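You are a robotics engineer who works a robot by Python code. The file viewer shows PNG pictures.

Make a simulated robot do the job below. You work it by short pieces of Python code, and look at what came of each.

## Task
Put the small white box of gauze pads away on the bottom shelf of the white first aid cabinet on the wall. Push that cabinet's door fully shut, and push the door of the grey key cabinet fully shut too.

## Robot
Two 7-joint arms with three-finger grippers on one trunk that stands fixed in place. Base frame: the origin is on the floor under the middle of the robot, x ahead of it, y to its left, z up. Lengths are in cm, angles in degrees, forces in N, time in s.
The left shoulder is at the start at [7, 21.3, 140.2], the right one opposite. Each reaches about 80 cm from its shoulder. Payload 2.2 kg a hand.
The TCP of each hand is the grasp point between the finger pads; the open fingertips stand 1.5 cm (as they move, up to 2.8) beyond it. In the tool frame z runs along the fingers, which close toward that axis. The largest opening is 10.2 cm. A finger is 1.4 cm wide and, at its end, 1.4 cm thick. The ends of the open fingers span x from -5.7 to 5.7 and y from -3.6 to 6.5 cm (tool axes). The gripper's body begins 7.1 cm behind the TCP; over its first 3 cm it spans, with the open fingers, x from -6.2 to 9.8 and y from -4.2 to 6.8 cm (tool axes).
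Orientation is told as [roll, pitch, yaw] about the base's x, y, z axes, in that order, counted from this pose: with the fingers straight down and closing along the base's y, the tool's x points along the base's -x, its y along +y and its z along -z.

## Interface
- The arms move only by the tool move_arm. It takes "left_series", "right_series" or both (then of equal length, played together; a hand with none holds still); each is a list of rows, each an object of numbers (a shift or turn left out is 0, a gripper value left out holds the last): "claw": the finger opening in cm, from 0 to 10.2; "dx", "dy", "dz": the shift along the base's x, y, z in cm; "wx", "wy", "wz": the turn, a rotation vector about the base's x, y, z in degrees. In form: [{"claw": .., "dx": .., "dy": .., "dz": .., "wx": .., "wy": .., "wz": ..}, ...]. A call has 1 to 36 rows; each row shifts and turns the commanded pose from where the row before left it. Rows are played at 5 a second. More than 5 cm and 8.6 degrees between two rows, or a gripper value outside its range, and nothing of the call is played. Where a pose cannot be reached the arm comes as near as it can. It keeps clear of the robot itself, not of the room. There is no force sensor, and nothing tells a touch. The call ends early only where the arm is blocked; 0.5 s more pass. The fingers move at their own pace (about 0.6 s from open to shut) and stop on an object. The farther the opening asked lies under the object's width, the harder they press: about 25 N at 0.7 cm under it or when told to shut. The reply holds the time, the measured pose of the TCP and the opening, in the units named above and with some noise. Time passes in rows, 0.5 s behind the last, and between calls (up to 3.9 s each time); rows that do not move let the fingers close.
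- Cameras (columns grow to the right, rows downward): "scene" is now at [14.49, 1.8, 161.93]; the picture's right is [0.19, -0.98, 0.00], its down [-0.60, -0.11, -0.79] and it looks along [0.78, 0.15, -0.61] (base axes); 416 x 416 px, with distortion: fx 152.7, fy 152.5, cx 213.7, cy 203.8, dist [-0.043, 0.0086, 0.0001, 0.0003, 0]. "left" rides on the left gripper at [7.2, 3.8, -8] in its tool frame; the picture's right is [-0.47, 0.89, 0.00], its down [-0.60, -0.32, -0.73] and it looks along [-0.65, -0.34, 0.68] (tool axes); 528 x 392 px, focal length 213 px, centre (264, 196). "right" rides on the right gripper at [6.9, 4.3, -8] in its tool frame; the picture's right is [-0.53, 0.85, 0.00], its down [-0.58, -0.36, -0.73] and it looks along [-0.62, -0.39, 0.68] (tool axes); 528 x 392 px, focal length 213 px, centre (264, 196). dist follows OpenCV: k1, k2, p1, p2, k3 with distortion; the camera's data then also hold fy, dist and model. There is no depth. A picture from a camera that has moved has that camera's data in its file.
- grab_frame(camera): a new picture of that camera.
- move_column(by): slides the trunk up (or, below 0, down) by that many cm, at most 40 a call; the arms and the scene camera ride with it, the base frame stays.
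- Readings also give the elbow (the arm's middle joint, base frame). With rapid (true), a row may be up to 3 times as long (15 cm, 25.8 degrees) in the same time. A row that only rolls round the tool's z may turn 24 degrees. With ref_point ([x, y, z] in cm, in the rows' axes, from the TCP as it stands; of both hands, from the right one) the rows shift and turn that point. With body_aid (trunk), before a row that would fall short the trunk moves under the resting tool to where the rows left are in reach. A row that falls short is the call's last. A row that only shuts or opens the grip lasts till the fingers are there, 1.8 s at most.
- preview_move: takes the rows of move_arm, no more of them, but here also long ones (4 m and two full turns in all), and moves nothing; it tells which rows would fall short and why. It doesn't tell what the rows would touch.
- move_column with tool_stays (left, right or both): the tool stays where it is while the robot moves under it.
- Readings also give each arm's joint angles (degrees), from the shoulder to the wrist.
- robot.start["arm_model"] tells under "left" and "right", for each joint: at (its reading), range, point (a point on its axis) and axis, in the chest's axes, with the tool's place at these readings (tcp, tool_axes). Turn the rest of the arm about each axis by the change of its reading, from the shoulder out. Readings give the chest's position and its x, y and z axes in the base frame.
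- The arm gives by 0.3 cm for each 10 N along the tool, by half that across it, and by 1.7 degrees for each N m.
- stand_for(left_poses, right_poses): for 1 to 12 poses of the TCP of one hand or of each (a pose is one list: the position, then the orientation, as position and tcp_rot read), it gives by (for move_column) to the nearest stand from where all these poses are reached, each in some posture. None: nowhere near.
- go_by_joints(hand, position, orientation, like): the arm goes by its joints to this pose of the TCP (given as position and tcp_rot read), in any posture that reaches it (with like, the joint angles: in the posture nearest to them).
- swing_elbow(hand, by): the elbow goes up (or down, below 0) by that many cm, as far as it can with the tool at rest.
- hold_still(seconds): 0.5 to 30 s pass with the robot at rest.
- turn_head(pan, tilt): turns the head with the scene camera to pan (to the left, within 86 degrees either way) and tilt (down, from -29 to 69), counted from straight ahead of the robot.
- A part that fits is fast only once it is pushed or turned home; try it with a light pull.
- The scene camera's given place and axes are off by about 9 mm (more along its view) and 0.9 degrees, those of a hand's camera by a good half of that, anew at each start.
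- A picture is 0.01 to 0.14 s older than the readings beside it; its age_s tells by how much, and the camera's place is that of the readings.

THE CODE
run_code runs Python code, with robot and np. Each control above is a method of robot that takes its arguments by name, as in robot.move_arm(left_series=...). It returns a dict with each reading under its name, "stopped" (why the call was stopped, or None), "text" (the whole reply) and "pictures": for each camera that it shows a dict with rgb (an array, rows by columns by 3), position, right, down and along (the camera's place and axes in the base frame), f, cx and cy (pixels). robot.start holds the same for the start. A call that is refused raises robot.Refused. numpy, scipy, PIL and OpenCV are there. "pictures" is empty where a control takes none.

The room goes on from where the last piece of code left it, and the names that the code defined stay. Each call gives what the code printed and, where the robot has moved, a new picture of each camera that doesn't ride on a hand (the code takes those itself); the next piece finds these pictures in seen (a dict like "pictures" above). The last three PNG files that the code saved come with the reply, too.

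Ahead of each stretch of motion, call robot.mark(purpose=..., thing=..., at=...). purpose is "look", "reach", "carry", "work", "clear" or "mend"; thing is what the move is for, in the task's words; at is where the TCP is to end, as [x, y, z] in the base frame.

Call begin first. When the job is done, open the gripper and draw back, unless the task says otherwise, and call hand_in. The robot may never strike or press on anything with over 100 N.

Request:
begin()

```text
The code runs in /workdir/runs/start0.
clock: 0.0
left_position: [54.63, 16.92, 150.49]
left_tcp_rot: [0.1, -0.1, 0.1]
left_finger_gap: 10.01
left_joint angles: [130.9, -18.2, 118.6, 32.6, -122.6, -115.2, -11.8]
left_elbow: [30.06, 13.97, 158.52]
right_position: [29.55, -18.58, 156.08]
right_tcp_rot: [0.0, 0.0, 0.0]
right_finger_gap: 9.95
right_joint angles: [160.8, 40.2, -107.2, 94.7, -33.1, 115.2, -120.5]
right_elbow: [15.89, -38.77, 163.47]
trunk travel left (down, up): [-94.0, 0.0]
chest position: [0.02, -0.14, 140.25]
chest axes: [[1.0, 0.0, 0.0], [0.0, 1.0, 0.0], [0.0, 0.0, 1.0]]
head pan, tilt: [10.7, 37.8]
at 0 s; pictures: scene
```

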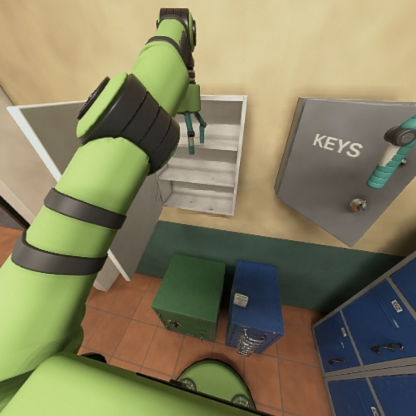

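```python
import numpy as np, cv2
from PIL import Image
print({k:(v if k not in('pictures',) else list(v.keys())) for k,v in robot.start.items()})
P={}
for c in ['scene','left','right']:
    r=robot.grab_frame(camera=c)
    p=r['pictures'][c]; P[c]=p
    print(c,{k:v for k,v in p.items() if k!='rgb'})
    im=Image.fromarray(p['rgb']); s=3 if c=='scene' else 2
    im.resize((im.width*s,im.height*s),Image.LANCZOS).save(f'{c}0.png')
```

```text
{'stopped': None, 'text': 'clock: 0.0\nleft_position: [54.63, 16.92, 150.49]\nleft_tcp_rot: [0.1, -0.1, 0.1]\nleft_finger_gap: 10.01\nleft_joint angles: [130.9, -18.2, 118.6, 32.6, -122.6, -115.2, -11.8]\nleft_elbow: [30.06, 13.97, 158.52]\nright_position: [29.55, -18.58, 156.08]\nright_tcp_rot: [0.0, 0.0, 0.0]\nright_finger_gap: 9.95\nright_joint angles: [160.8, 40.2, -107.2, 94.7, -33.1, 115.2, -120.5]\nright_elbow: [15.89, -38.77, 163.47]\ntrunk travel left (down, up): [-94.0, 0.0]\nchest position: [0.02, -0.14, 140.25]\nchest axes: [[1.0, 0.0, 0.0], [0.0, 1.0, 0.0], [0.0, 0.0, 1.0]]\nhead pan, tilt: [10.7, 37.8]', 'clock': 0.0, 'left_position': [54.63, 16.92, 150.49], 'left_tcp_rot': [0.1, -0.1, 0.1], 'left_finger_gap': 10.01, 'left_joint angles': [130.9, -18.2, 118.6, 32.6, -122.6, -115.2, -11.8], 'left_elbow': [30.06, 13.97, 158.52], 'right_position': [29.55, -18.58, 156.08], 'right_tcp_rot': [0.0, 0.0, 0.0], 'right_finger_gap': 9.95, 'right_joint angles': [160.8, 40.2, -107.2, 94.7, -33.1, 115.2, -120.5], 'right_elbow': [15.89, -38.77, 163.47], 'trunk travel left (down, up)': [-94.0, 0.0], 'chest position': [0.02, -0.14, 140.25], 'chest axes': [[1.0, 0.0, 0.0], [0.0, 1.0, 0.0], [0.0, 0.0, 1.0]], 'head pan, tilt': [10.7, 37.8], 'pictures': ['scene', 'right', 'left'], 'arm_model': {'left': {'at': [130.92, -18.23, 118.56, 32.58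, -122.61, -115.17, -11.84], 'range': [[-66.0, 170.0], [-23.0, 147.0], [-147.0, 147.0], [2.0, 144.0], [-164.0, 164.0], [-115.0, 115.0], [-172.0, 172.0]], 'point': [[7.0, 14.62, 0.0], [7.0, 21.33, 0.0], [13.49, 18.5, 5.63], [30.14, 14.29, 18.24], [37.88, 13.44, 23.44], [54.64, 16.95, 31.52], [54.64, 16.95, 26.02]], 'axis': [[0.0, -1.0, 0.0], [-0.655, 0.0, 0.7556], [-0.7177, 0.3128, -0.6221], [-0.4623, 0.4541, 0.7616], [-0.8852, -0.1857, -0.4266], [0.2051, -0.9787, 0.0004], [-0.0015, 0.0001, 1.0]], 'slides': [False, False, False, False, False, False, False], 'tcp': [54.67, 16.95, 10.17], 'tool_axes': [[-1.0, 0.0001, -0.0015], [0.0001, 1.0, -0.0001], [0.0015, -0.0001, -1.0]]}, 'right': {'at': [160.83, 40.21, -107.18, 94.66, -33.07, 115.16, -120.52], 'range': [[-66.0, 170.0], [-23.0, 147.0], [-147.0, 147.0], [2.0, 144.0], [-164.0, 164.0], [-115.0, 115.0], [-172.0, 172.0]], 'point': [[7.0, -14.63, 0.0], [7.0, -21.33, 0.0], [9.27, -27.17, 6.53], [15.95, -38.71, 23.15], [20.87, -33.44, 29.12], [29.57, -18.68, 37.17], [29.57, -18.68, 31.67]], 'axis': [[0.0, -1.0, 0.0], [0.9445, 0.0, -0.3284], [0.2508, -0.6456, 0.7213], [-0.8398, 0.2256, 0.4939], [0.4596, 0.7797, 0.4253], [-0.8615, 0.5078, 0.0], [0.0001, 0.0001, -1.0]], 'slides': [False, False, False, False, False, False, False], 'tcp': [29.57, -18.67, 15.82], 'tool_axes': [[-1.0, -0.0001, -0.0001], [-0.0001, 1.0, 0.0001], [0.0001, 0.0001, -1.0]]}}}
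scene {'position': array([ 14.49,   1.8 , 161.93]), 'right': array([ 0.1863, -0.9825,  0.    ]), 'down': array([-0.6016, -0.1141, -0.7906]), 'along': array([ 0.7767,  0.1473, -0.6124]), 'f': 152.7, 'cx': 213.7, 'cy': 203.8, 'fy': 152.5, 'dist': array([-0.043 ,  0.0086,  0.0001,  0.0003,  0.    ]), 'model': 'radial', 'age_s': 0.041}
left {'position': array([ 47.35,  20.78, 158.41]), 'right': array([0.4661, 0.8847, 0.0011]), 'down': array([ 0.6028, -0.3184,  0.7317]), 'along': array([ 0.6477, -0.3404, -0.6816]), 'f': 213.3, 'cx': 264.0, 'cy': 196.0, 'age_s': 0.054}
right {'position': array([ 22.58, -14.27, 164.09]), 'right': array([0.533 , 0.8462, 0.0009]), 'down': array([ 0.5774, -0.3645,  0.7307]), 'along': array([ 0.6185, -0.3889, -0.6827]), 'f': 213.3, 'cx': 264.0, 'cy': 196.0, 'age_s': 0.032}
at 0 s; pictures: scene0.png, left0.png, right0.png
```

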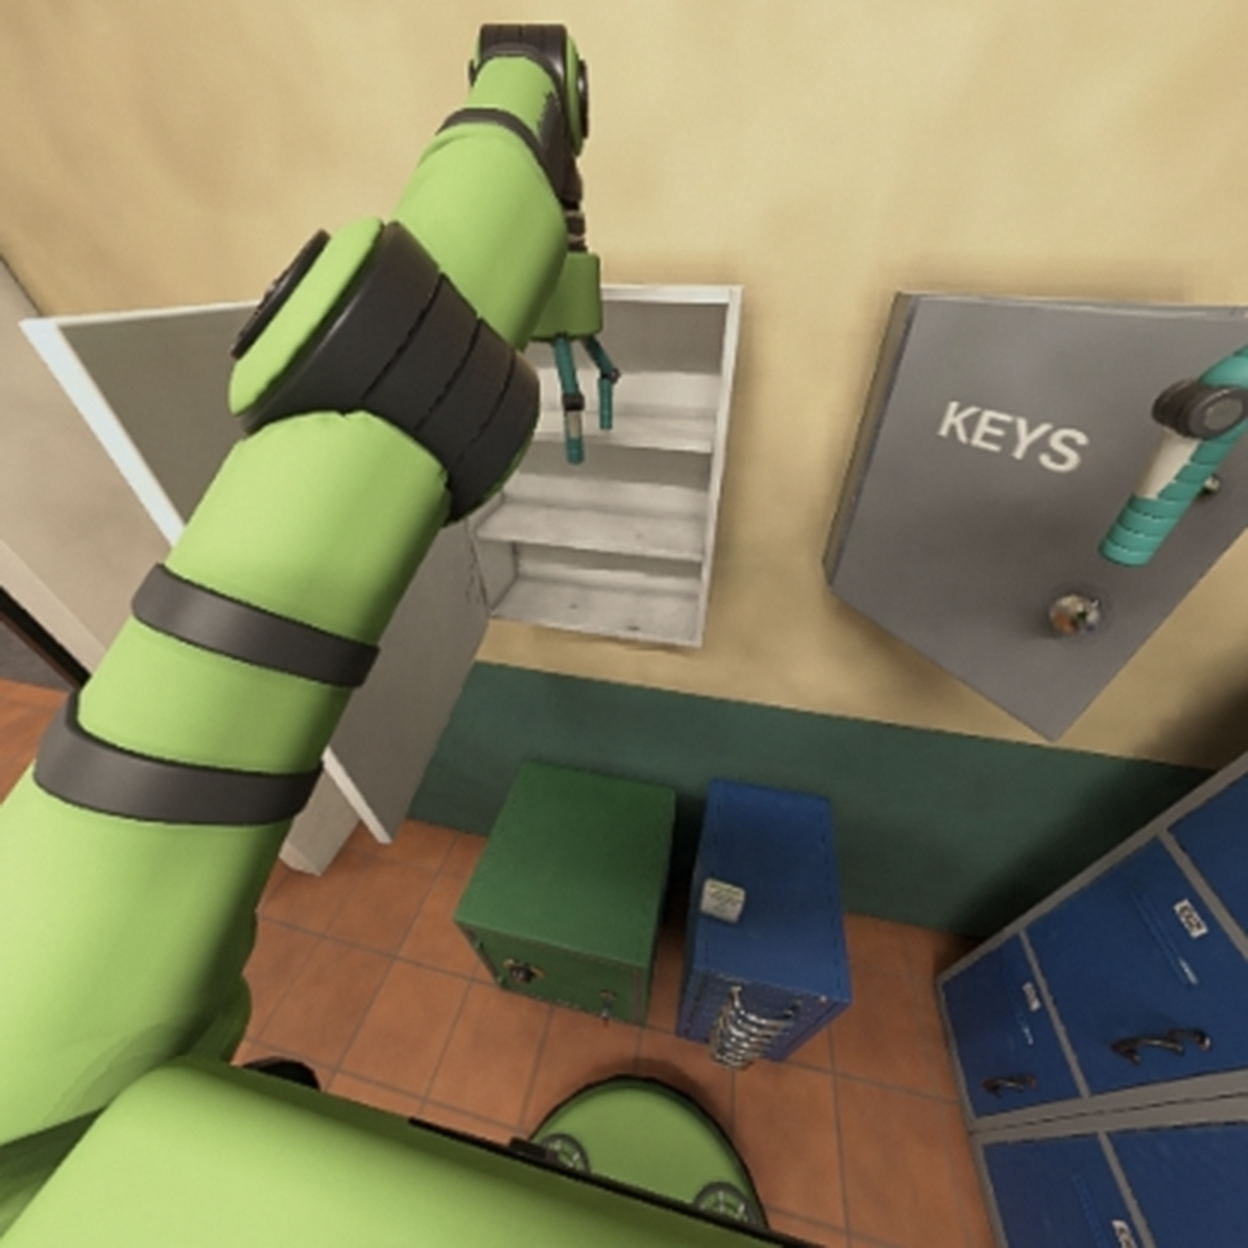

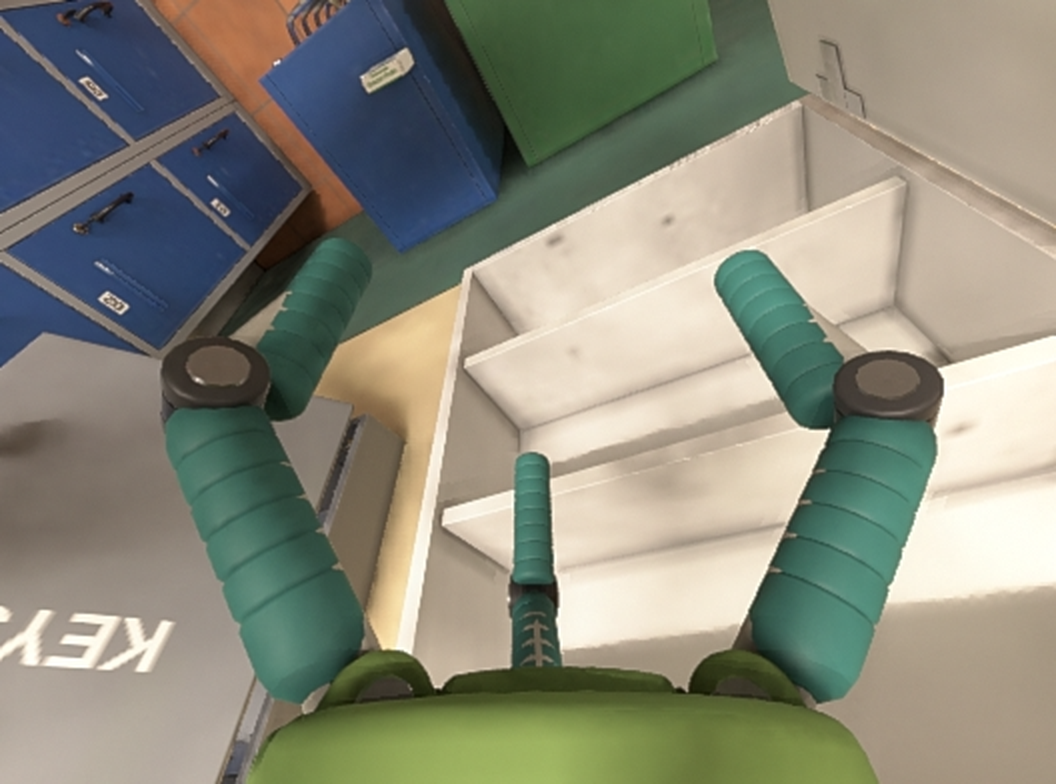

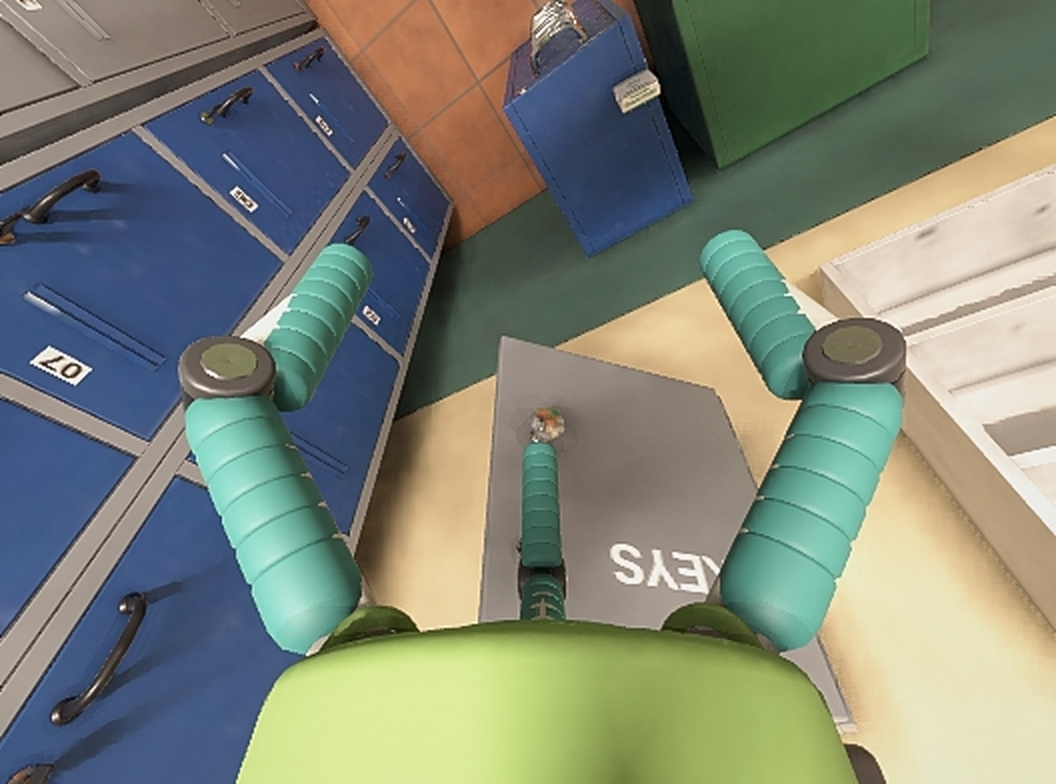

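```python
def ray(p,u,v):
    if 'dist' in p and p.get('dist') is not None:
        K=np.array([[p['f'],0,p['cx']],[0,p.get('fy',p['f']),p['cy']],[0,0,1]])
        x,y=cv2.undistortPoints(np.array([[[u,v]]],float),K,np.array(p['dist']))[0,0]
    else:
        x,y=(u-p['cx'])/p['f'],(v-p['cy'])/p['f']
    d=np.array(p['right'])*x+np.array(p['down'])*y+np.array(p['along'])
    return np.array(p['position'],float),d/np.linalg.norm(d)
def proj(p,X):
    X=np.atleast_2d(np.array(X,float))-p['position']
    c=np.stack([X@p['right'],X@p['down'],X@p['along']],1)
    x,y=c[:,0]/c[:,2],c[:,1]/c[:,2]
    if 'dist' in p and p.get('dist') is not None:
        k1,k2,p1,p2,k3=p['dist']; r2=x*x+y*y; s=1+k1*r2+k2*r2**2+k3*r2**3
        x,y=x*s+2*p1*x*y+p2*(r2+2*x*x), y*s+p1*(r2+2*y*y)+2*p2*x*y
    return np.stack([p['cx']+p['f']*x,p['cy']+p.get('fy',p['f'])*y],1)
def tri(*obs):
    A=np.zeros((3,3));b=np.zeros(3)
    for p,u,v in obs:
        o,d=ray(p,u,v);M=np.eye(3)-np.outer(d,d);A+=M;b+=M@o
    X=np.linalg.solve(A,b)
    return X.round(2),[ (proj(p,X)[0]-[u,v]).round(1).tolist() for p,u,v in obs]
def onplane(p,u,v,ax,val):
    o,d=ray(p,u,v); t=(val-o[ax])/d[ax]; return (o+t*d).round(2)
from PIL import ImageDraw
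def crop(p,u0,v0,u1,v1,s,name=None,step=10,pts=None):
    im=Image.fromarray(p['rgb']).crop((u0,v0,u1,v1)).resize(((u1-u0)*s,(v1-v0)*s),Image.BICUBIC)
    d=ImageDraw.Draw(im)
    for u in range((u0//step+1)*step,u1,step):
        X=(u-u0+.5)*s; d.line([X,0,X,7],fill='red'); d.text((X+2,7),str(u),fill='red')
    for v in range((v0//step+1)*step,v1,step):
        Y=(v-v0+.5)*s; d.line([0,Y,7,Y],fill='red'); d.text((9,Y-5),str(v),fill='red')
    if pts is not None:
        for u,v in pts:
            X=(u-u0+.5)*s;Y=(v-v0+.5)*s; d.ellipse([X-3,Y-3,X+3,Y+3],outline='magenta')
    if name: im.save(name)
    return im
crop(P['scene'],215,250,295,360,10,'a.png')
crop(P['left'],120,0,270,135,7,'b.png')
crop(P['right'],240,0,380,135,7,'c.png')
```

```text
at 0 s; pictures: a.png, b.png, c.png
```

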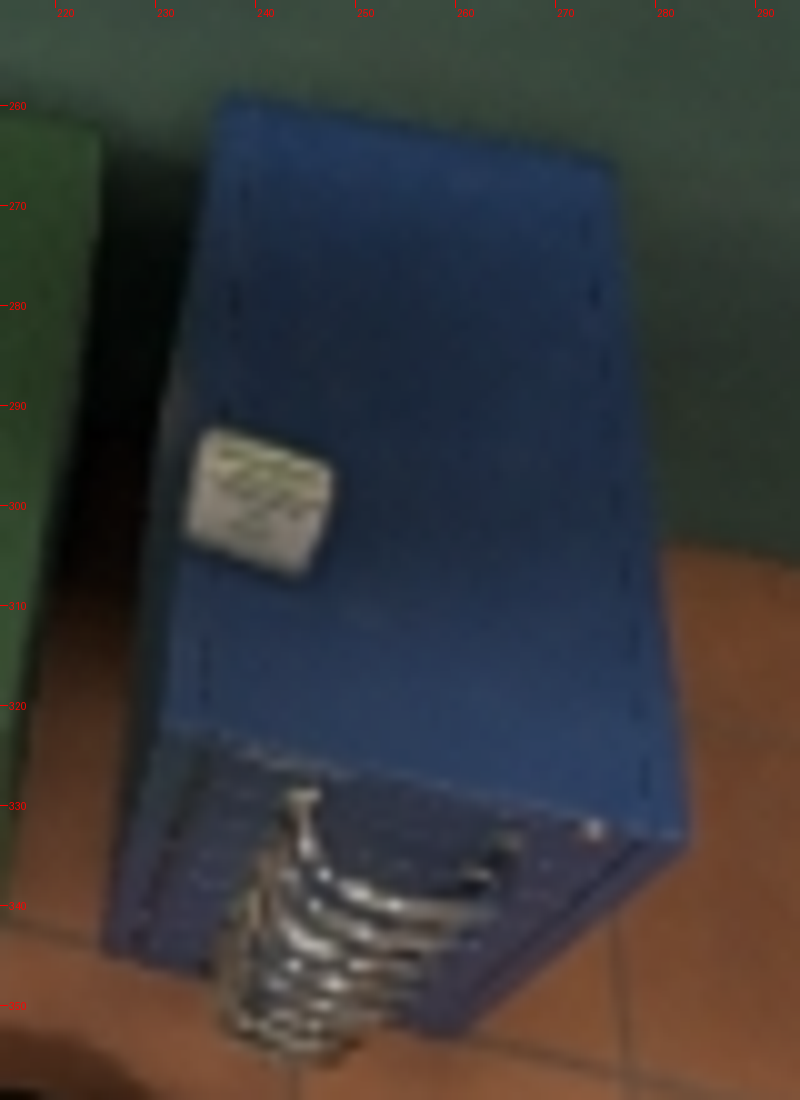

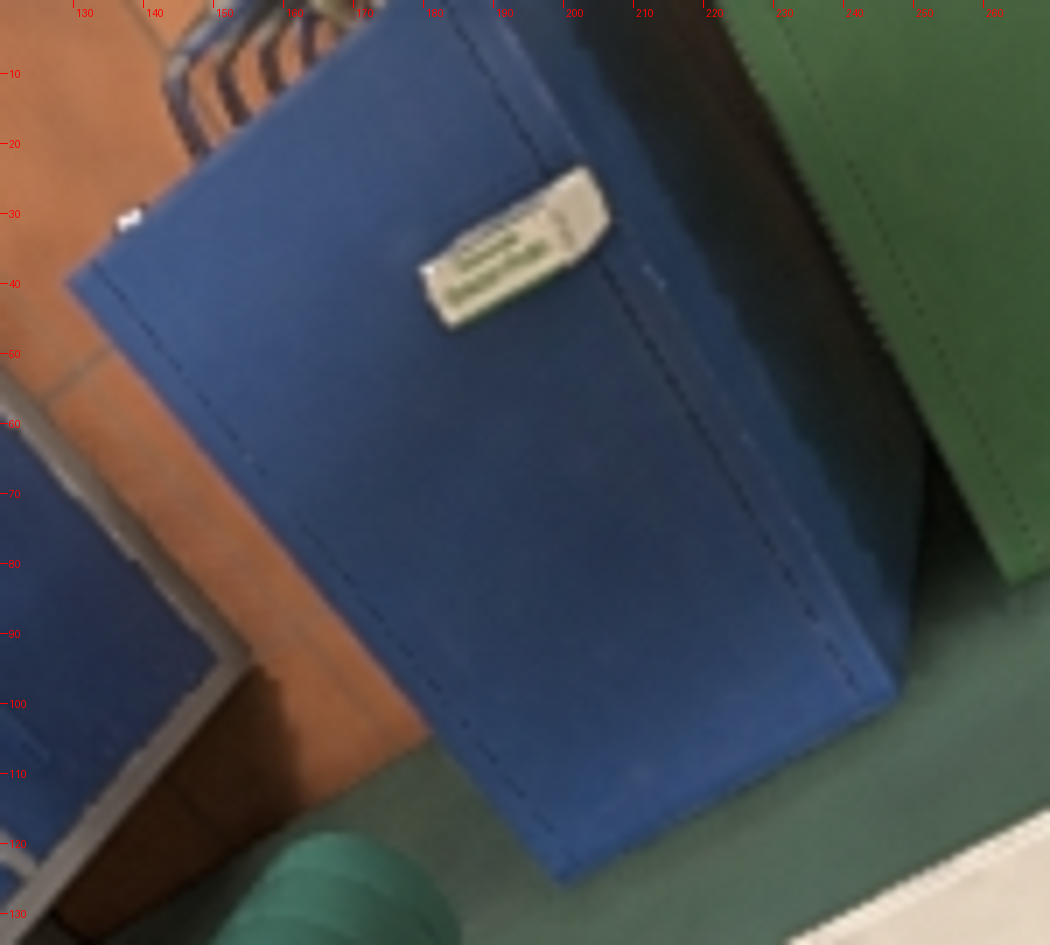

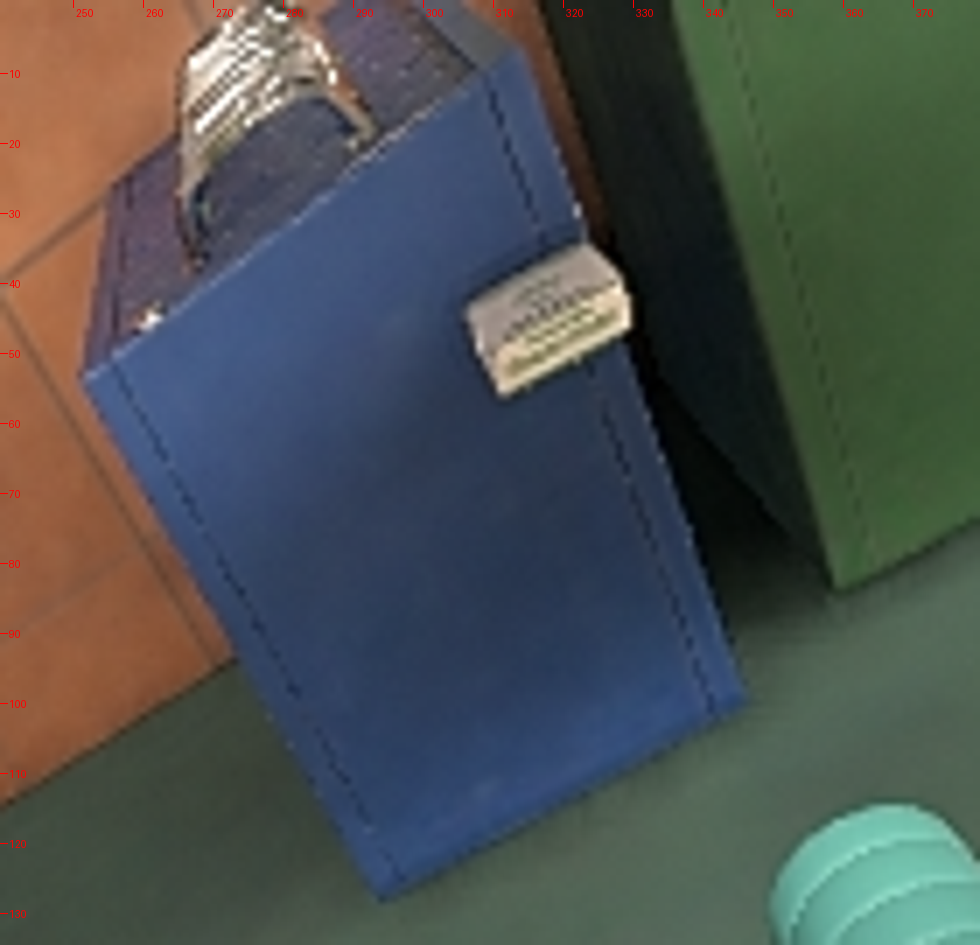

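```python
S,L,R=P['scene'],P['left'],P['right']
print('blue back left',tri((S,236,258.5),(L,248,98.5),(R,346,99.5)))
print('blue back right',tri((S,275.7,265.5),(L,199.7,126),(R,294,128.5)))
print('blue front right',tri((S,283,333.5),(L,128.5,40),(R,251.2,53.3)))
print('blue front left',tri((S,231,322),(R,314,7)))
print('box top back right',tri((S,248,296),(L,183.8,46.3),(R,311,56.3)))
print('box top back left',tri((S,235,292),(L,202,36.5),(R,329.5,46.5)))
print('box top front right',tri((S,247.5,301),(L,179.5,38),(R,308.7,51)))
print('green back right',tri((S,224.5,262.5),(L,264,83.5),(R,359,84)))
crop(S,130,80,270,230,7,'a.png')
crop(L,190,20,528,340,3,'b.png',step=20)
crop(R,380,70,528,340,4,'c.png')
```

```text
blue back left (array([79.08, -3.44, 62.77]), [[1.4, 0.5], [0.7, -0.4], [1.7, -0.3]])
blue back right (array([ 79.48, -31.25,  62.12]), [[0.9, -0.3], [0.5, -0.7], [0.4, -0.4]])
blue front right (array([ 40.03, -30.73,  63.12]), [[2.4, -0.1], [0.8, -2.4], [1.1, -0.2]])
blue front left (array([41.84, -3.27, 55.11]), [[0.2, 0.6], [0.6, 0.4]])
box top back right (array([ 50.82, -10.95,  72.99]), [[1.6, 0.4], [0.8, -0.9], [1.4, -0.4]])
box top back left (array([51.66, -3.97, 72.63]), [[1.6, 0.7], [0.8, -0.5], [1.8, -0.6]])
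box top front right (array([ 48.64, -10.86,  72.44]), [[1.7, 0.1], [1.0, -0.2], [1.3, -1.6]])
green back right (array([79.07,  4.62, 55.39]), [[1.3, 0.2], [0.8, -0.7], [1.4, -0.5]])
at 0 s; pictures: a.png, b.png, c.png
```

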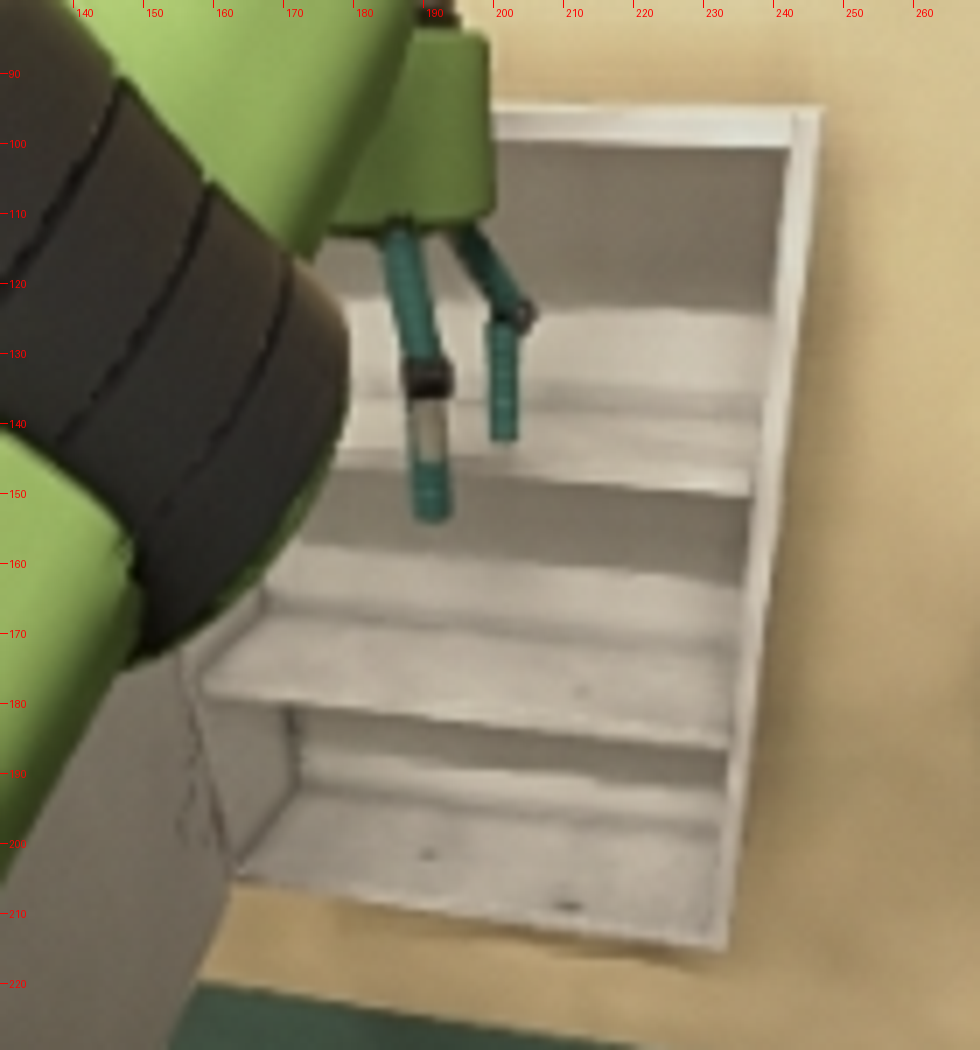

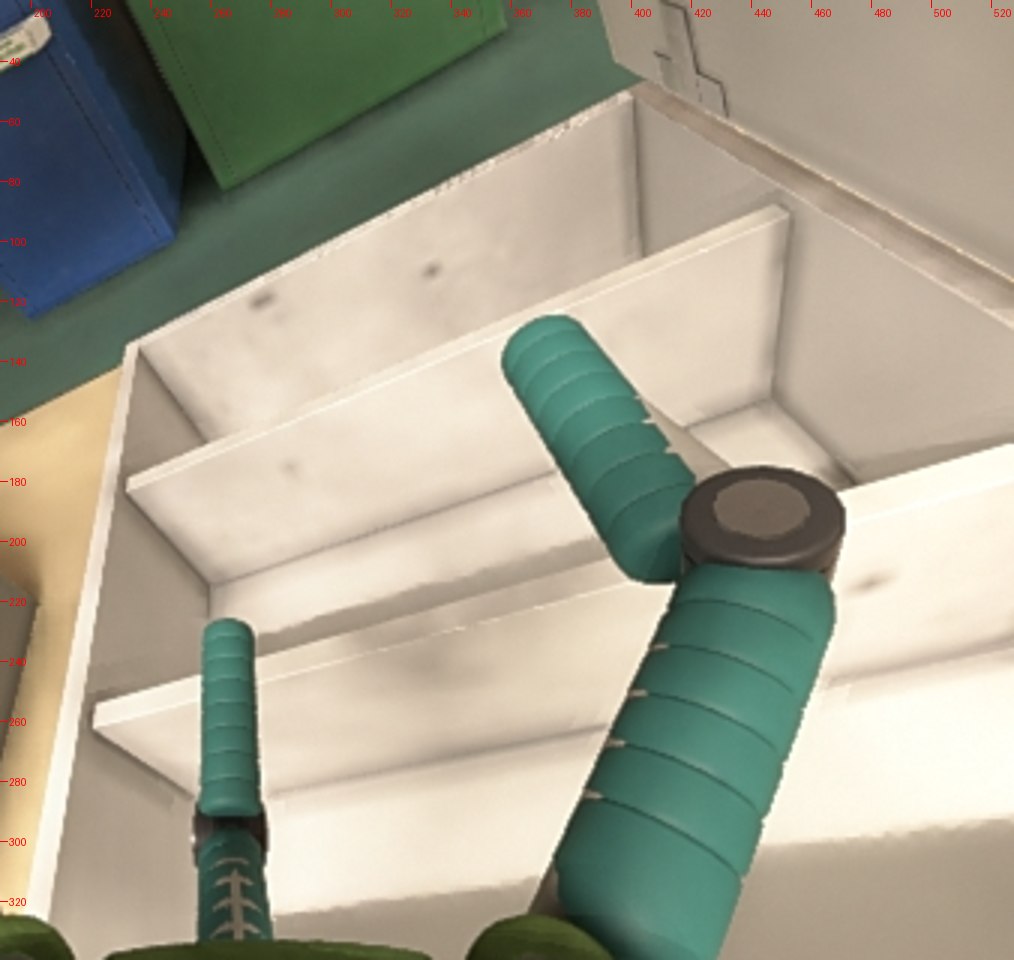

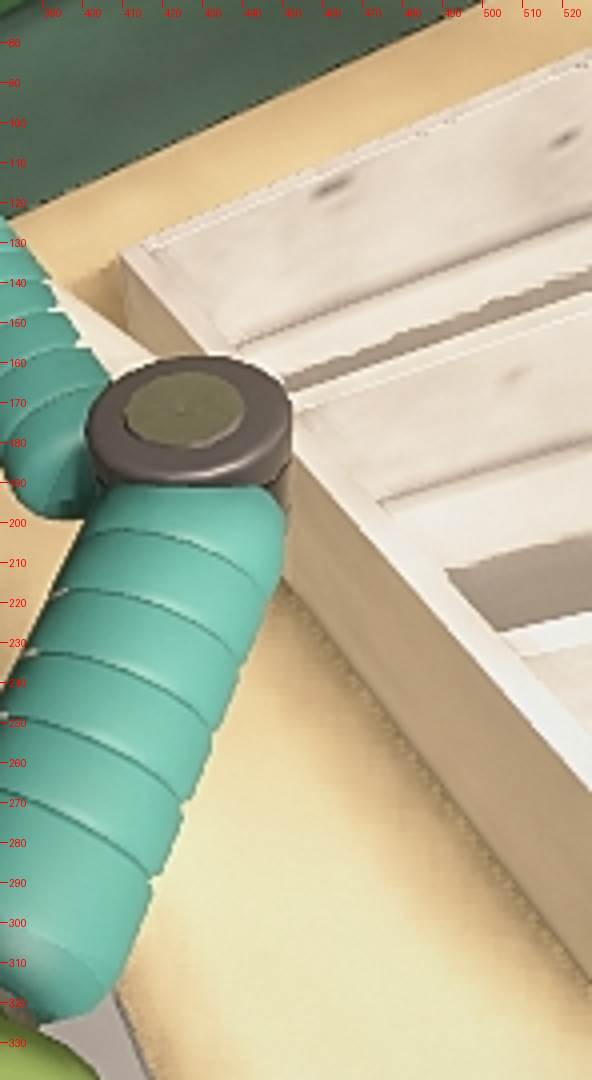

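```python
print('cab bottom right outer',tri((S,233,215.3),(L,231.5,134),(R,409,133)))
print('spot1',tri((S,210.7,209),(L,277,119.5),(R,462,116)))
print('spot2',tri((S,190.8,201.5),(L,333.5,109.5),(R,520.5,104)))
print('cab bottom left inner',tri((S,163,203.5),(L,400.5,51.5)))
print('shelf1 right front',tri((S,233.5,186),(L,232,182)))
print('shelf1 left front',tri((S,158,178),(L,451,89.5)))
print('shelf1 spot',tri((S,212.5,178.3),(L,286.5,175.5),(R,508,163)))
print('shelf1 left back',tri((S,167.5,167),(L,447,153)))
print('shelf2 right front',tri((S,236.5,149.5),(L,221,257)))
crop(S,265,85,416,260,6,'a.png')
crop(L,0,140,230,392,4,'b.png')
crop(R,220,150,450,392,4,'c.png')
```

```text
cab bottom right outer (array([ 67.  ,   2.28, 114.95]), [[1.1, 0.5], [0.7, 0.3], [2.1, -0.7]])
spot1 (array([ 68.13,  13.07, 115.91]), [[0.7, 0.8], [0.4, 0.2], [2.4, 0.2]])
spot2 (array([ 71.51,  24.01, 116.19]), [[0.3, 0.9], [-0.2, 1.0], [2.8, 0.2]])
cab bottom left inner (array([ 65.73,  35.86, 118.19]), [[-0.0, 0.0], [-0.1, 0.1]])
shelf1 right front (array([ 67.79,   3.67, 130.36]), [[0.4, -0.5], [0.5, -1.4]])
shelf1 left front (array([ 67.36,  36.37, 130.76]), [[-0.3, 0.0], [-1.2, 0.8]])
shelf1 spot (array([ 70.94,  12.83, 130.67]), [[0.4, 0.7], [0.2, -0.0], [2.2, 0.8]])
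shelf1 left back (array([ 77.9 ,  36.62, 131.13]), [[-0.2, 0.0], [-0.5, 0.4]])
shelf2 right front (array([ 67.55,   3.84, 145.03]), [[0.3, -0.6], [0.4, -1.7]])
at 0 s; pictures: a.png, b.png, c.png
```

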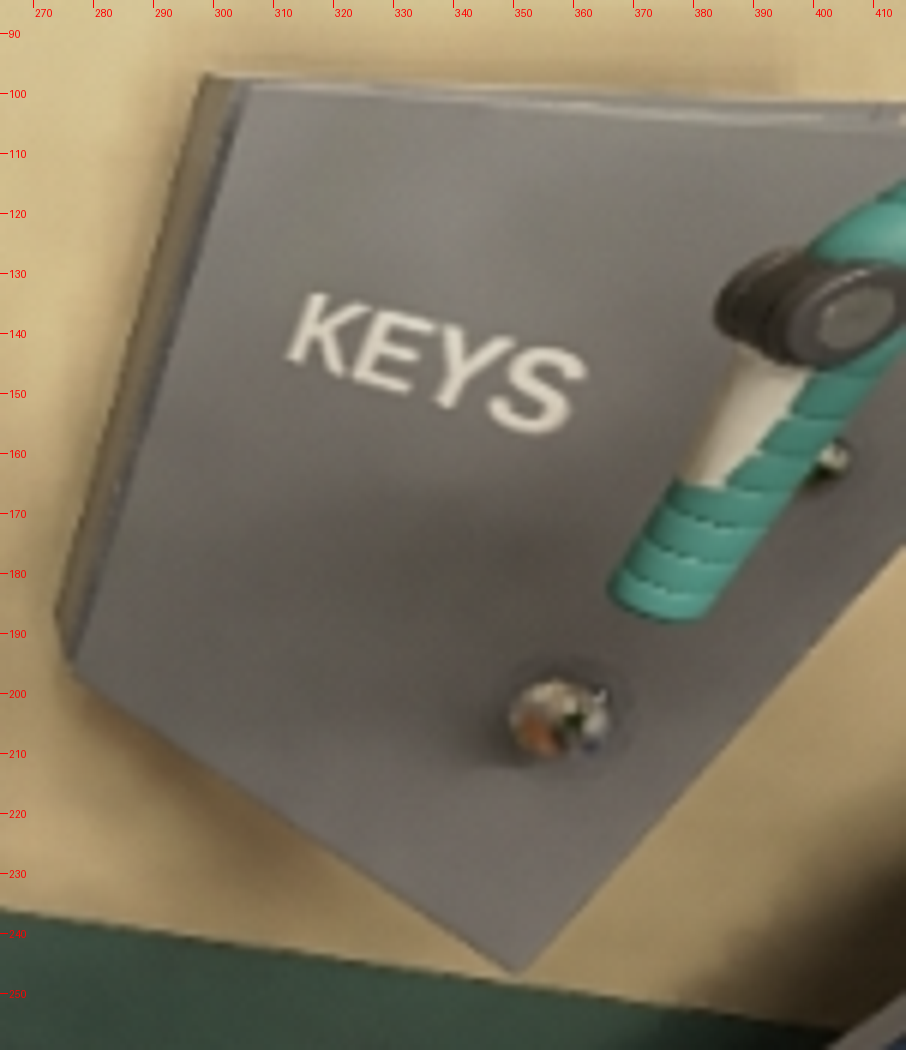

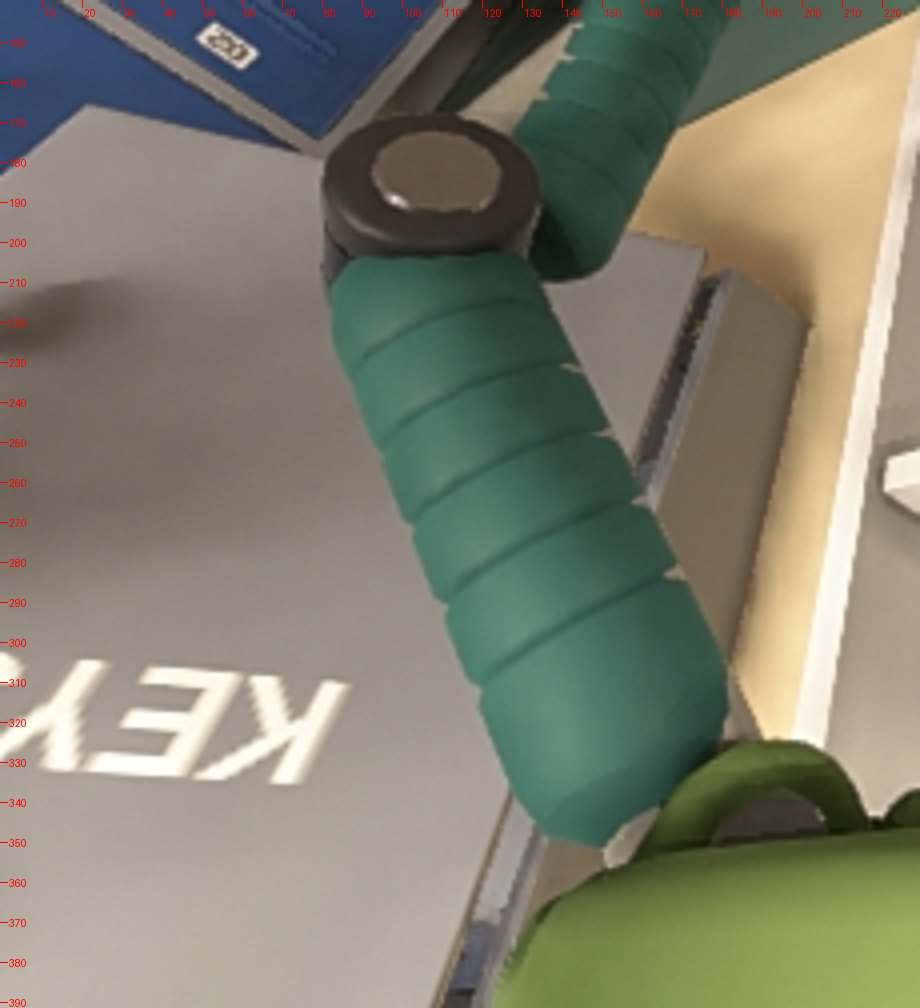

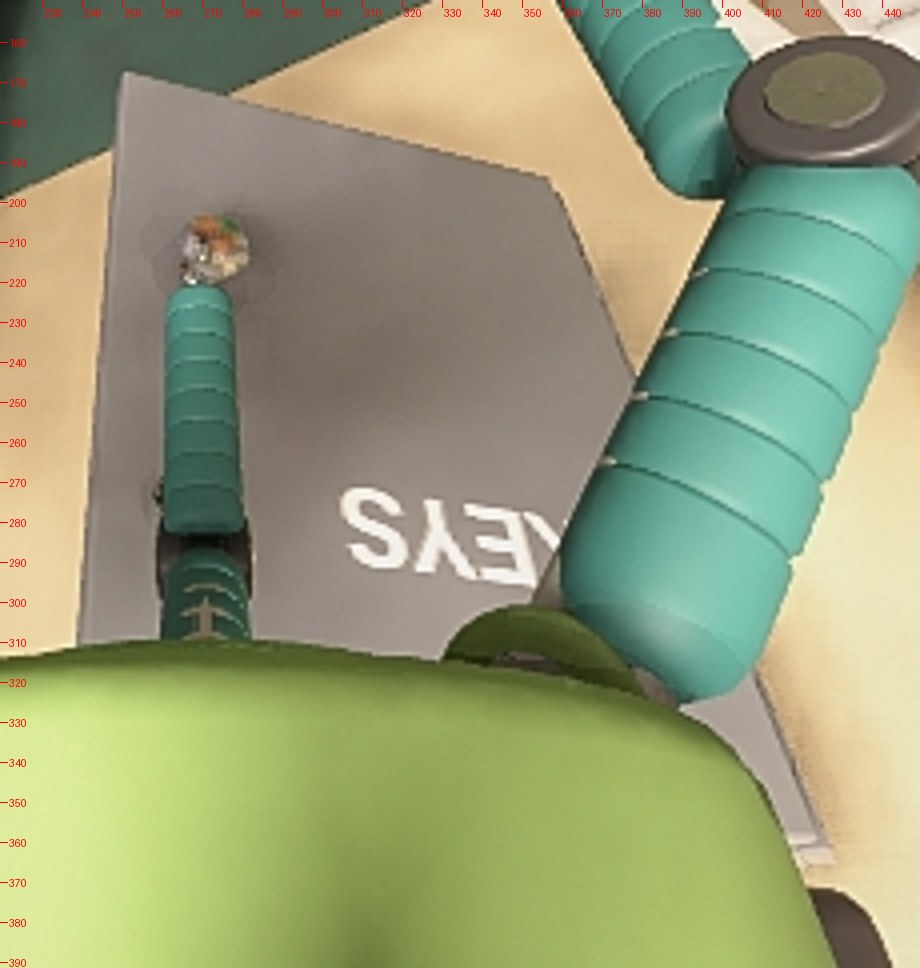

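```python
print('key door bottom free',tri((S,350.5,246.5),(L,21.5,165.5),(R,251,167.5)))
print('key door bottom hinge',tri((S,276.5,196.5),(L,175.5,201.5),(R,356.5,193.5)))
print('key door top hinge',tri((S,305.5,99.5),(R,423,359)))
print('key knob',tri((S,357,204.5),(R,273.5,211)))
print('key lock',tri((S,403,161),(R,260,273)))
print('key body bottom back left',tri((S,273.5,187),(L,201.5,219)))
print('K bottom',tri((S,313,144),(L,84,311)))
print('cab top right', onplane(S,247,94.5,0,67))
for u,v in [(7,106),(18,105),(129,280),(125,281),(162.5,207),(108,250)]:
    print((u,v),[onplane(S,u,v,2,z).tolist() for z in (115,160,161)])
crop(S,0,80,180,300,5,'a.png')
crop(L,370,0,528,140,6,'b.png')
```

```text
key door bottom free (array([ 48.53, -33.75, 124.96]), [[2.2, 0.4], [0.8, -1.9], [1.6, 0.9]])
key door bottom hinge (array([ 70.86, -14.95, 125.  ]), [[1.1, 0.6], [0.5, -0.8], [1.8, 0.9]])
key door top hinge (array([ 74.63, -15.6 , 159.56]), [[0.1, -0.4], [-0.4, -0.8]])
key knob (array([ 51.79, -30.07, 137.51]), [[0.8, 1.2], [1.4, 1.1]])
key lock (array([ 51.61, -32.84, 149.72]), [[1.4, 2.3], [2.4, 2.5]])
key body bottom back left (array([ 79.21, -14.28, 124.97]), [[0.1, -0.1], [0.1, -0.3]])
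K bottom (array([ 65.52, -18.79, 149.05]), [[0.5, -1.0], [0.9, -2.3]])
cab top right [ 67.     2.3  160.56]
(7, 106) [[582.86, 1012.46, 115.0], [37.86, 43.36, 160.0], [25.75, 21.83, 161.0]]
(18, 105) [[637.44, 1038.16, 115.0], [40.11, 44.42, 160.0], [26.83, 22.34, 161.0]]
(129, 280) [[31.27, 31.66, 115.0], [15.18, 3.03, 160.0], [14.82, 2.39, 161.0]]
(125, 281) [[30.74, 32.69, 115.0], [15.16, 3.07, 160.0], [14.81, 2.41, 161.0]]
(162.5, 207) [[66.8, 37.31, 115.0], [16.64, 3.26, 160.0], [15.53, 2.5, 161.0]]
(108, 250) [[39.56, 46.03, 115.0], [15.52, 3.62, 160.0], [14.99, 2.68, 161.0]]
at 0 s; pictures: a.png, b.png
```

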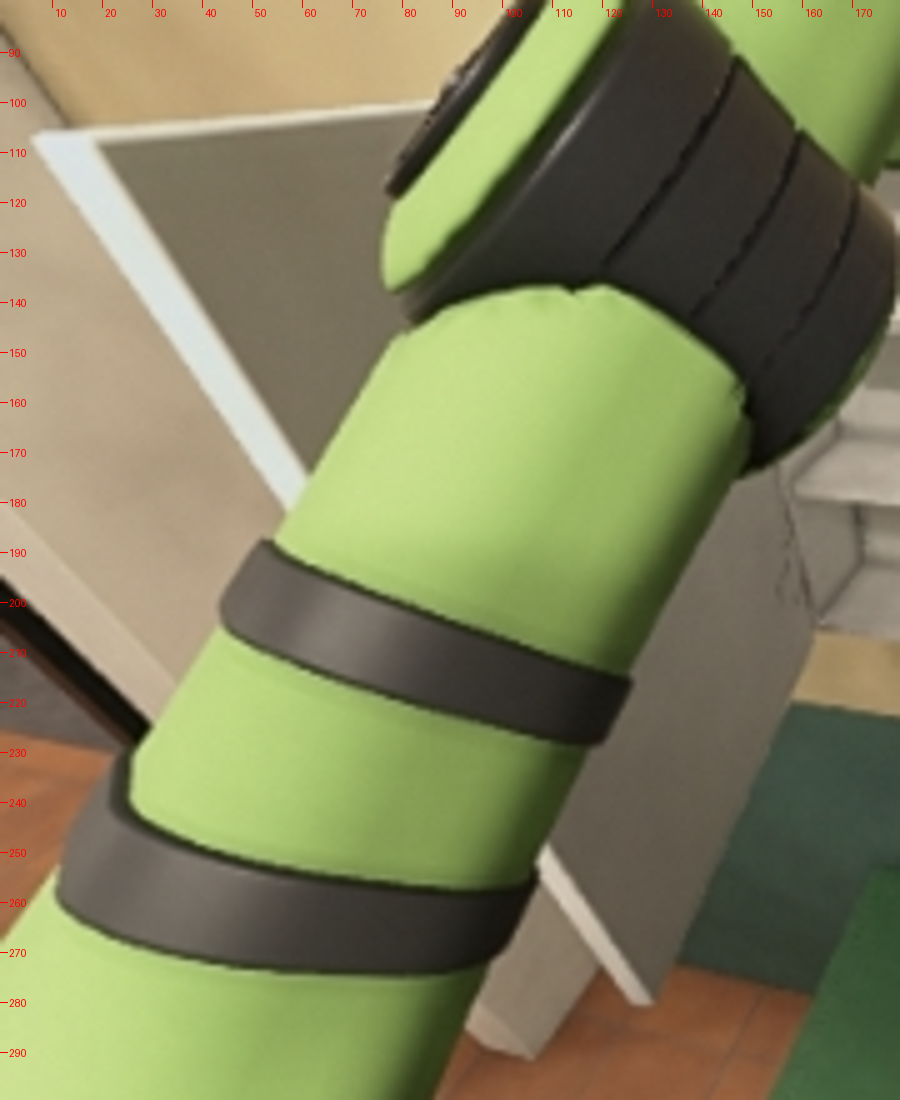

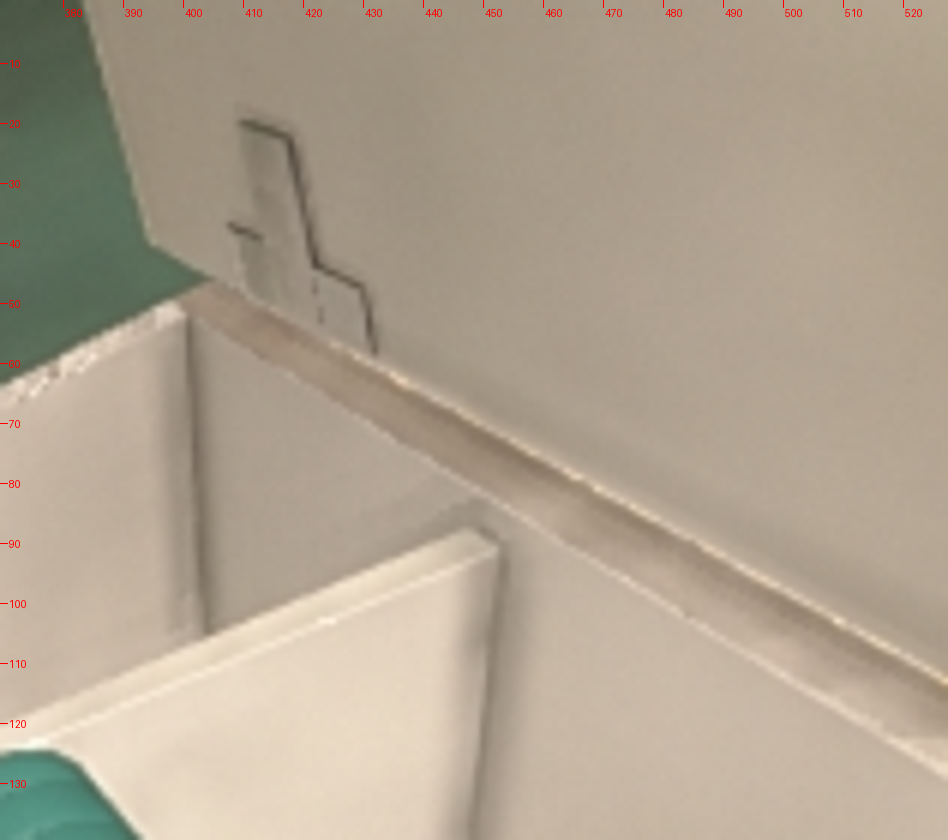

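```python
from scipy.spatial.transform import Rotation as Rot
from scipy.optimize import least_squares
AM=robot.start['arm_model']
R0=np.diag([-1.,1,-1])
def rpy2R(r): return Rot.from_euler('xyz',r,degrees=True).as_matrix()@R0
def R2rpy(Rm): return Rot.from_matrix(Rm@R0.T).as_euler('xyz',degrees=True)
def fk(h,q,cz=140.25):
    m=AM[h]; Rm=np.eye(3); t=np.zeros(3); pts=[]
    for i in range(7):
        p=np.array(m['point'][i]); a=np.array(m['axis'][i]); a=a/np.linalg.norm(a)
        pts.append(Rm@p+t)
        Ri=Rot.from_rotvec(a*np.radians(q[i]-m['at'][i])).as_matrix()
        t=Rm@(p-Ri@p)+t; Rm=Rm@Ri
    c=np.array([0.02,-0.14,cz])
    return Rm@np.array(m['tcp'])+t+c, Rm@np.array(m['tool_axes']).T, np.array(pts)+c
def toolR(yaw,tilt=0,roll=0):
    # hand pointing along yaw (0=+x), tilted down by tilt, camera side (tool x) up at roll 0
    B=np.array([[0,0,1.],[0,-1,0],[1,0,0]]).T
    return Rot.from_euler('z',yaw,degrees=True).as_matrix()@Rot.from_euler('y',tilt,degrees=True).as_matrix()@B@Rot.from_euler('z',roll,degrees=True).as_matrix()
def ik(h,pos,Rm,q0,cz,w=0.002,elbow=None):
    rg=np.array(AM[h]['range'])
    q0=np.clip(q0,rg[:,0]+.01,rg[:,1]-.01)
    def f(q):
        p,Rr,pts=fk(h,q,cz)
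        e=[p-pos,Rot.from_matrix(Rr@Rm.T).as_rotvec()*30,w*(q-q0)]
        if elbow is not None: e.append(0.02*(pts[3]-elbow))
        return np.concatenate(e)
    s=least_squares(f,q0,bounds=(rg[:,0],rg[:,1]))
    return s.x,np.linalg.norm(s.fun[:6])
print(toolR(0).round(2), toolR(-90).round(2))
rng=np.random.default_rng(0)
def allsol(h,pos,Rm,cz,n=30):
    rg=np.array(AM[h]['range']); out=[]
    for i in range(n):
        q,e=ik(h,np.array(pos,float),Rm,rng.uniform(rg[:,0],rg[:,1]),cz)
        if e<0.1: out.append((q,fk(h,q,cz)[2][3]))
    out.sort(key=lambda a:a[1][2])
    for q,e in out: print(q.round(0),e.round(0))
print('pick'); allsol('left',[50.3,-6.5,68.5],toolR(-95),100.25)
print('place'); allsol('left',[71.7,17,122.3],toolR(0),115)
print([onplane(S,u,v,2,0).tolist() for u,v in [(106,291),(93,285),(120,274),(137,273),(0,227),(313,326),(323,368)]])
```

```text
[[ 0.  0.  1.]
 [ 0. -1.  0.]
 [ 1.  0.  0.]] [[ 0. -1.  0.]
 [ 0. -0. -1.]
 [ 1.  0.  0.]]
pick
[  32.   -8.    1.   47.  -98.   91. -101.] [25. 17. 77.]
[  33.  -10.    7.   47. -103.   93. -101.] [25. 16. 77.]
[ 33. -12.  13.  47.  71. -96.  78.] [25. 15. 77.]
[  33.  -13.   14.   47. -110.   96. -102.] [25. 15. 77.]
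[ 34. -15.  20.  47.  64. -98.  77.] [26. 14. 77.]
[  38.    8.  -40.   47.  -56.   73. -105.] [27. 24. 78.]
[  35.  -18.   27.   47. -123.  101. -105.] [26. 13. 78.]
[  43.   12.  -57.   47.  -38.   68. -110.] [29. 25. 79.]
[  43.   13.  -59.   47.  -36.   67. -111.] [29. 25. 80.]
[  45.   13.  -63.   47.  -32.   66. -112.] [29. 26. 80.]
[  47.   14.  -70.   47.  -25.   65. -115.] [30. 26. 81.]
[  53.   16.  -86.   47.   -8.   63. -122.] [31. 27. 83.]
[  59.   15. -100.   47.    8.   63. -128.] [32. 26. 84.]
[  62.   15. -108.   47. -164.  -64.   49.] [33. 26. 85.]
[  67.   12. -122.   47. -148.  -66.   43.] [34. 25. 87.]
[  74.  -20.  147.   47.  123.  101. -145.] [34. 13. 90.]
place
[ 55. -14.   6.  93.  -9. -57. 172.] [ 33.  14. 101.]
[ 55. -14.   6.  93.  -9. -57. 172.] [ 33.  14. 101.]
[ 57. -23.  17.  93. -11. -55. 160.] [ 32.  10. 102.]
[ 57. -23.  17.  93. -11. -55. 160.] [ 32.  10. 102.]
[ 57. -23.  17.  93. -11. -55. 160.] [ 32.  10. 102.]
[ 57. -23.  17.  93. -11. -55. 160.] [ 32.  10. 102.]
[  74.   32.  -53.   93.    6.  -58. -125.] [ 33.  35. 109.]
[104.  39. -97.  93.  12. -54. -92.] [ 32.  38. 121.]
[ 112.   37. -108.   93.   13.  -52.  -84.] [ 31.  37. 124.]
[-57. 147.  56.  93.  14. -50. -71.] [ 30.  36. 128.]
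[-57. 147.  56.  93.  14. -50. -71.] [ 30.  36. 128.]
[[57.39, 121.2, 0.0], [59.7, 139.1, 0.0], [76.3, 118.7, 0.0], [81.24, 100.75, 0.0], [103.06, 348.51, 0.0], [65.69, -76.09, 0.0], [39.79, -75.65, 0.0]]
at 0 s; pictures: none, as the robot has not moved
```

```python
q_s=np.array(robot.start['left_joint angles'])
for roll in (0,60):
    qg,e=ik('left',np.array([51.2,4,71]),toolR(-97,0,roll),np.array([35,0,-15,47,97,-85,78-roll]),100.25)
    print('roll',roll,qg.round(0),e,R2rpy(toolR(-97,0,roll)).round(1))
    for s in np.linspace(0,1,9):
        p,Rm,pts=fk('left',q_s+(qg-q_s)*s,100.25)
        print(round(s,2),'tcp',p.round(0),'z',Rm[:,2].round(2),'elbow',pts[3].round(0),'wrist',pts[5].round(0))
print(robot.stand_for(left_poses=[[50.3,-6.5,68.5]+R2rpy(toolR(-97,0,60)).tolist(),[71.7,17,122.3]+R2rpy(toolR(-10,0,60)).tolist()])['text'])
```

```text
solution.py:74: UserWarning: Gimbal lock detected. Setting third angle to zero since it is not possible to uniquely determine all angles.
roll 0 [ 35.   9. -11.  48. 103. -95.  82.] 0.00012956409944210788 [-83.  90.   0.]
0.0 tcp [ 55.  17. 110.] z [ 0. -0. -1.] elbow [ 30.  14. 118.] wrist [ 55.  17. 132.]
0.12 tcp [ 59.  17. 104.] z [ 0.04 -0.25 -0.97] elbow [ 33.  16. 114.] wrist [ 59.  23. 125.]
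0.25 tcp [63. 18. 99.] z [ 0.13 -0.43 -0.89] elbow [ 36.  18. 109.] wrist [ 61.  27. 118.]
0.38 tcp [67. 18. 94.] z [ 0.22 -0.56 -0.8 ] elbow [ 37.  20. 104.] wrist [ 62.  30. 111.]
0.5 tcp [68. 18. 90.] z [ 0.28 -0.66 -0.7 ] elbow [37. 21. 98.] wrist [ 62.  32. 105.]
0.62 tcp [68. 16. 85.] z [ 0.27 -0.76 -0.59] elbow [36. 22. 93.] wrist [62. 32. 98.]
0.75 tcp [65. 12. 80.] z [ 0.17 -0.87 -0.45] elbow [34. 23. 87.] wrist [61. 31. 90.]
0.88 tcp [59.  8. 75.] z [ 0.02 -0.96 -0.27] elbow [31. 24. 82.] wrist [59. 28. 81.]
1.0 tcp [51.  4. 71.] z [-0.12 -0.99 -0.  ] elbow [27. 25. 77.] wrist [54. 25. 71.]
roll 60 [ 35.   9. -11.  48. 103. -95.  22.] 0.00013008557089421363 [-90.  30.  -7.]
0.0 tcp [ 55.  17. 110.] z [ 0. -0. -1.] elbow [ 30.  14. 118.] wrist [ 55.  17. 132.]
0.12 tcp [ 59.  17. 104.] z [ 0.04 -0.25 -0.97] elbow [ 33.  16. 114.] wrist [ 59.  23. 125.]
0.25 tcp [63. 18. 99.] z [ 0.13 -0.43 -0.89] elbow [ 36.  18. 109.] wrist [ 61.  27. 118.]
0.38 tcp [67. 18. 94.] z [ 0.22 -0.56 -0.8 ] elbow [ 37.  20. 104.] wrist [ 62.  30. 111.]
0.5 tcp [68. 18. 90.] z [ 0.28 -0.66 -0.7 ] elbow [37. 21. 98.] wrist [ 62.  32. 105.]
0.62 tcp [68. 16. 85.] z [ 0.27 -0.76 -0.59] elbow [36. 22. 93.] wrist [62. 32. 98.]
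0.75 tcp [65. 12. 80.] z [ 0.17 -0.87 -0.45] elbow [34. 23. 87.] wrist [61. 31. 90.]
0.88 tcp [59.  8. 75.] z [ 0.02 -0.96 -0.27] elbow [31. 24. 82.] wrist [59. 28. 81.]
1.0 tcp [51.  4. 71.] z [-0.12 -0.99 -0.  ] elbow [27. 25. 77.] wrist [54. 25. 71.]
by: -50.0
at 0 s; pictures: scene
```

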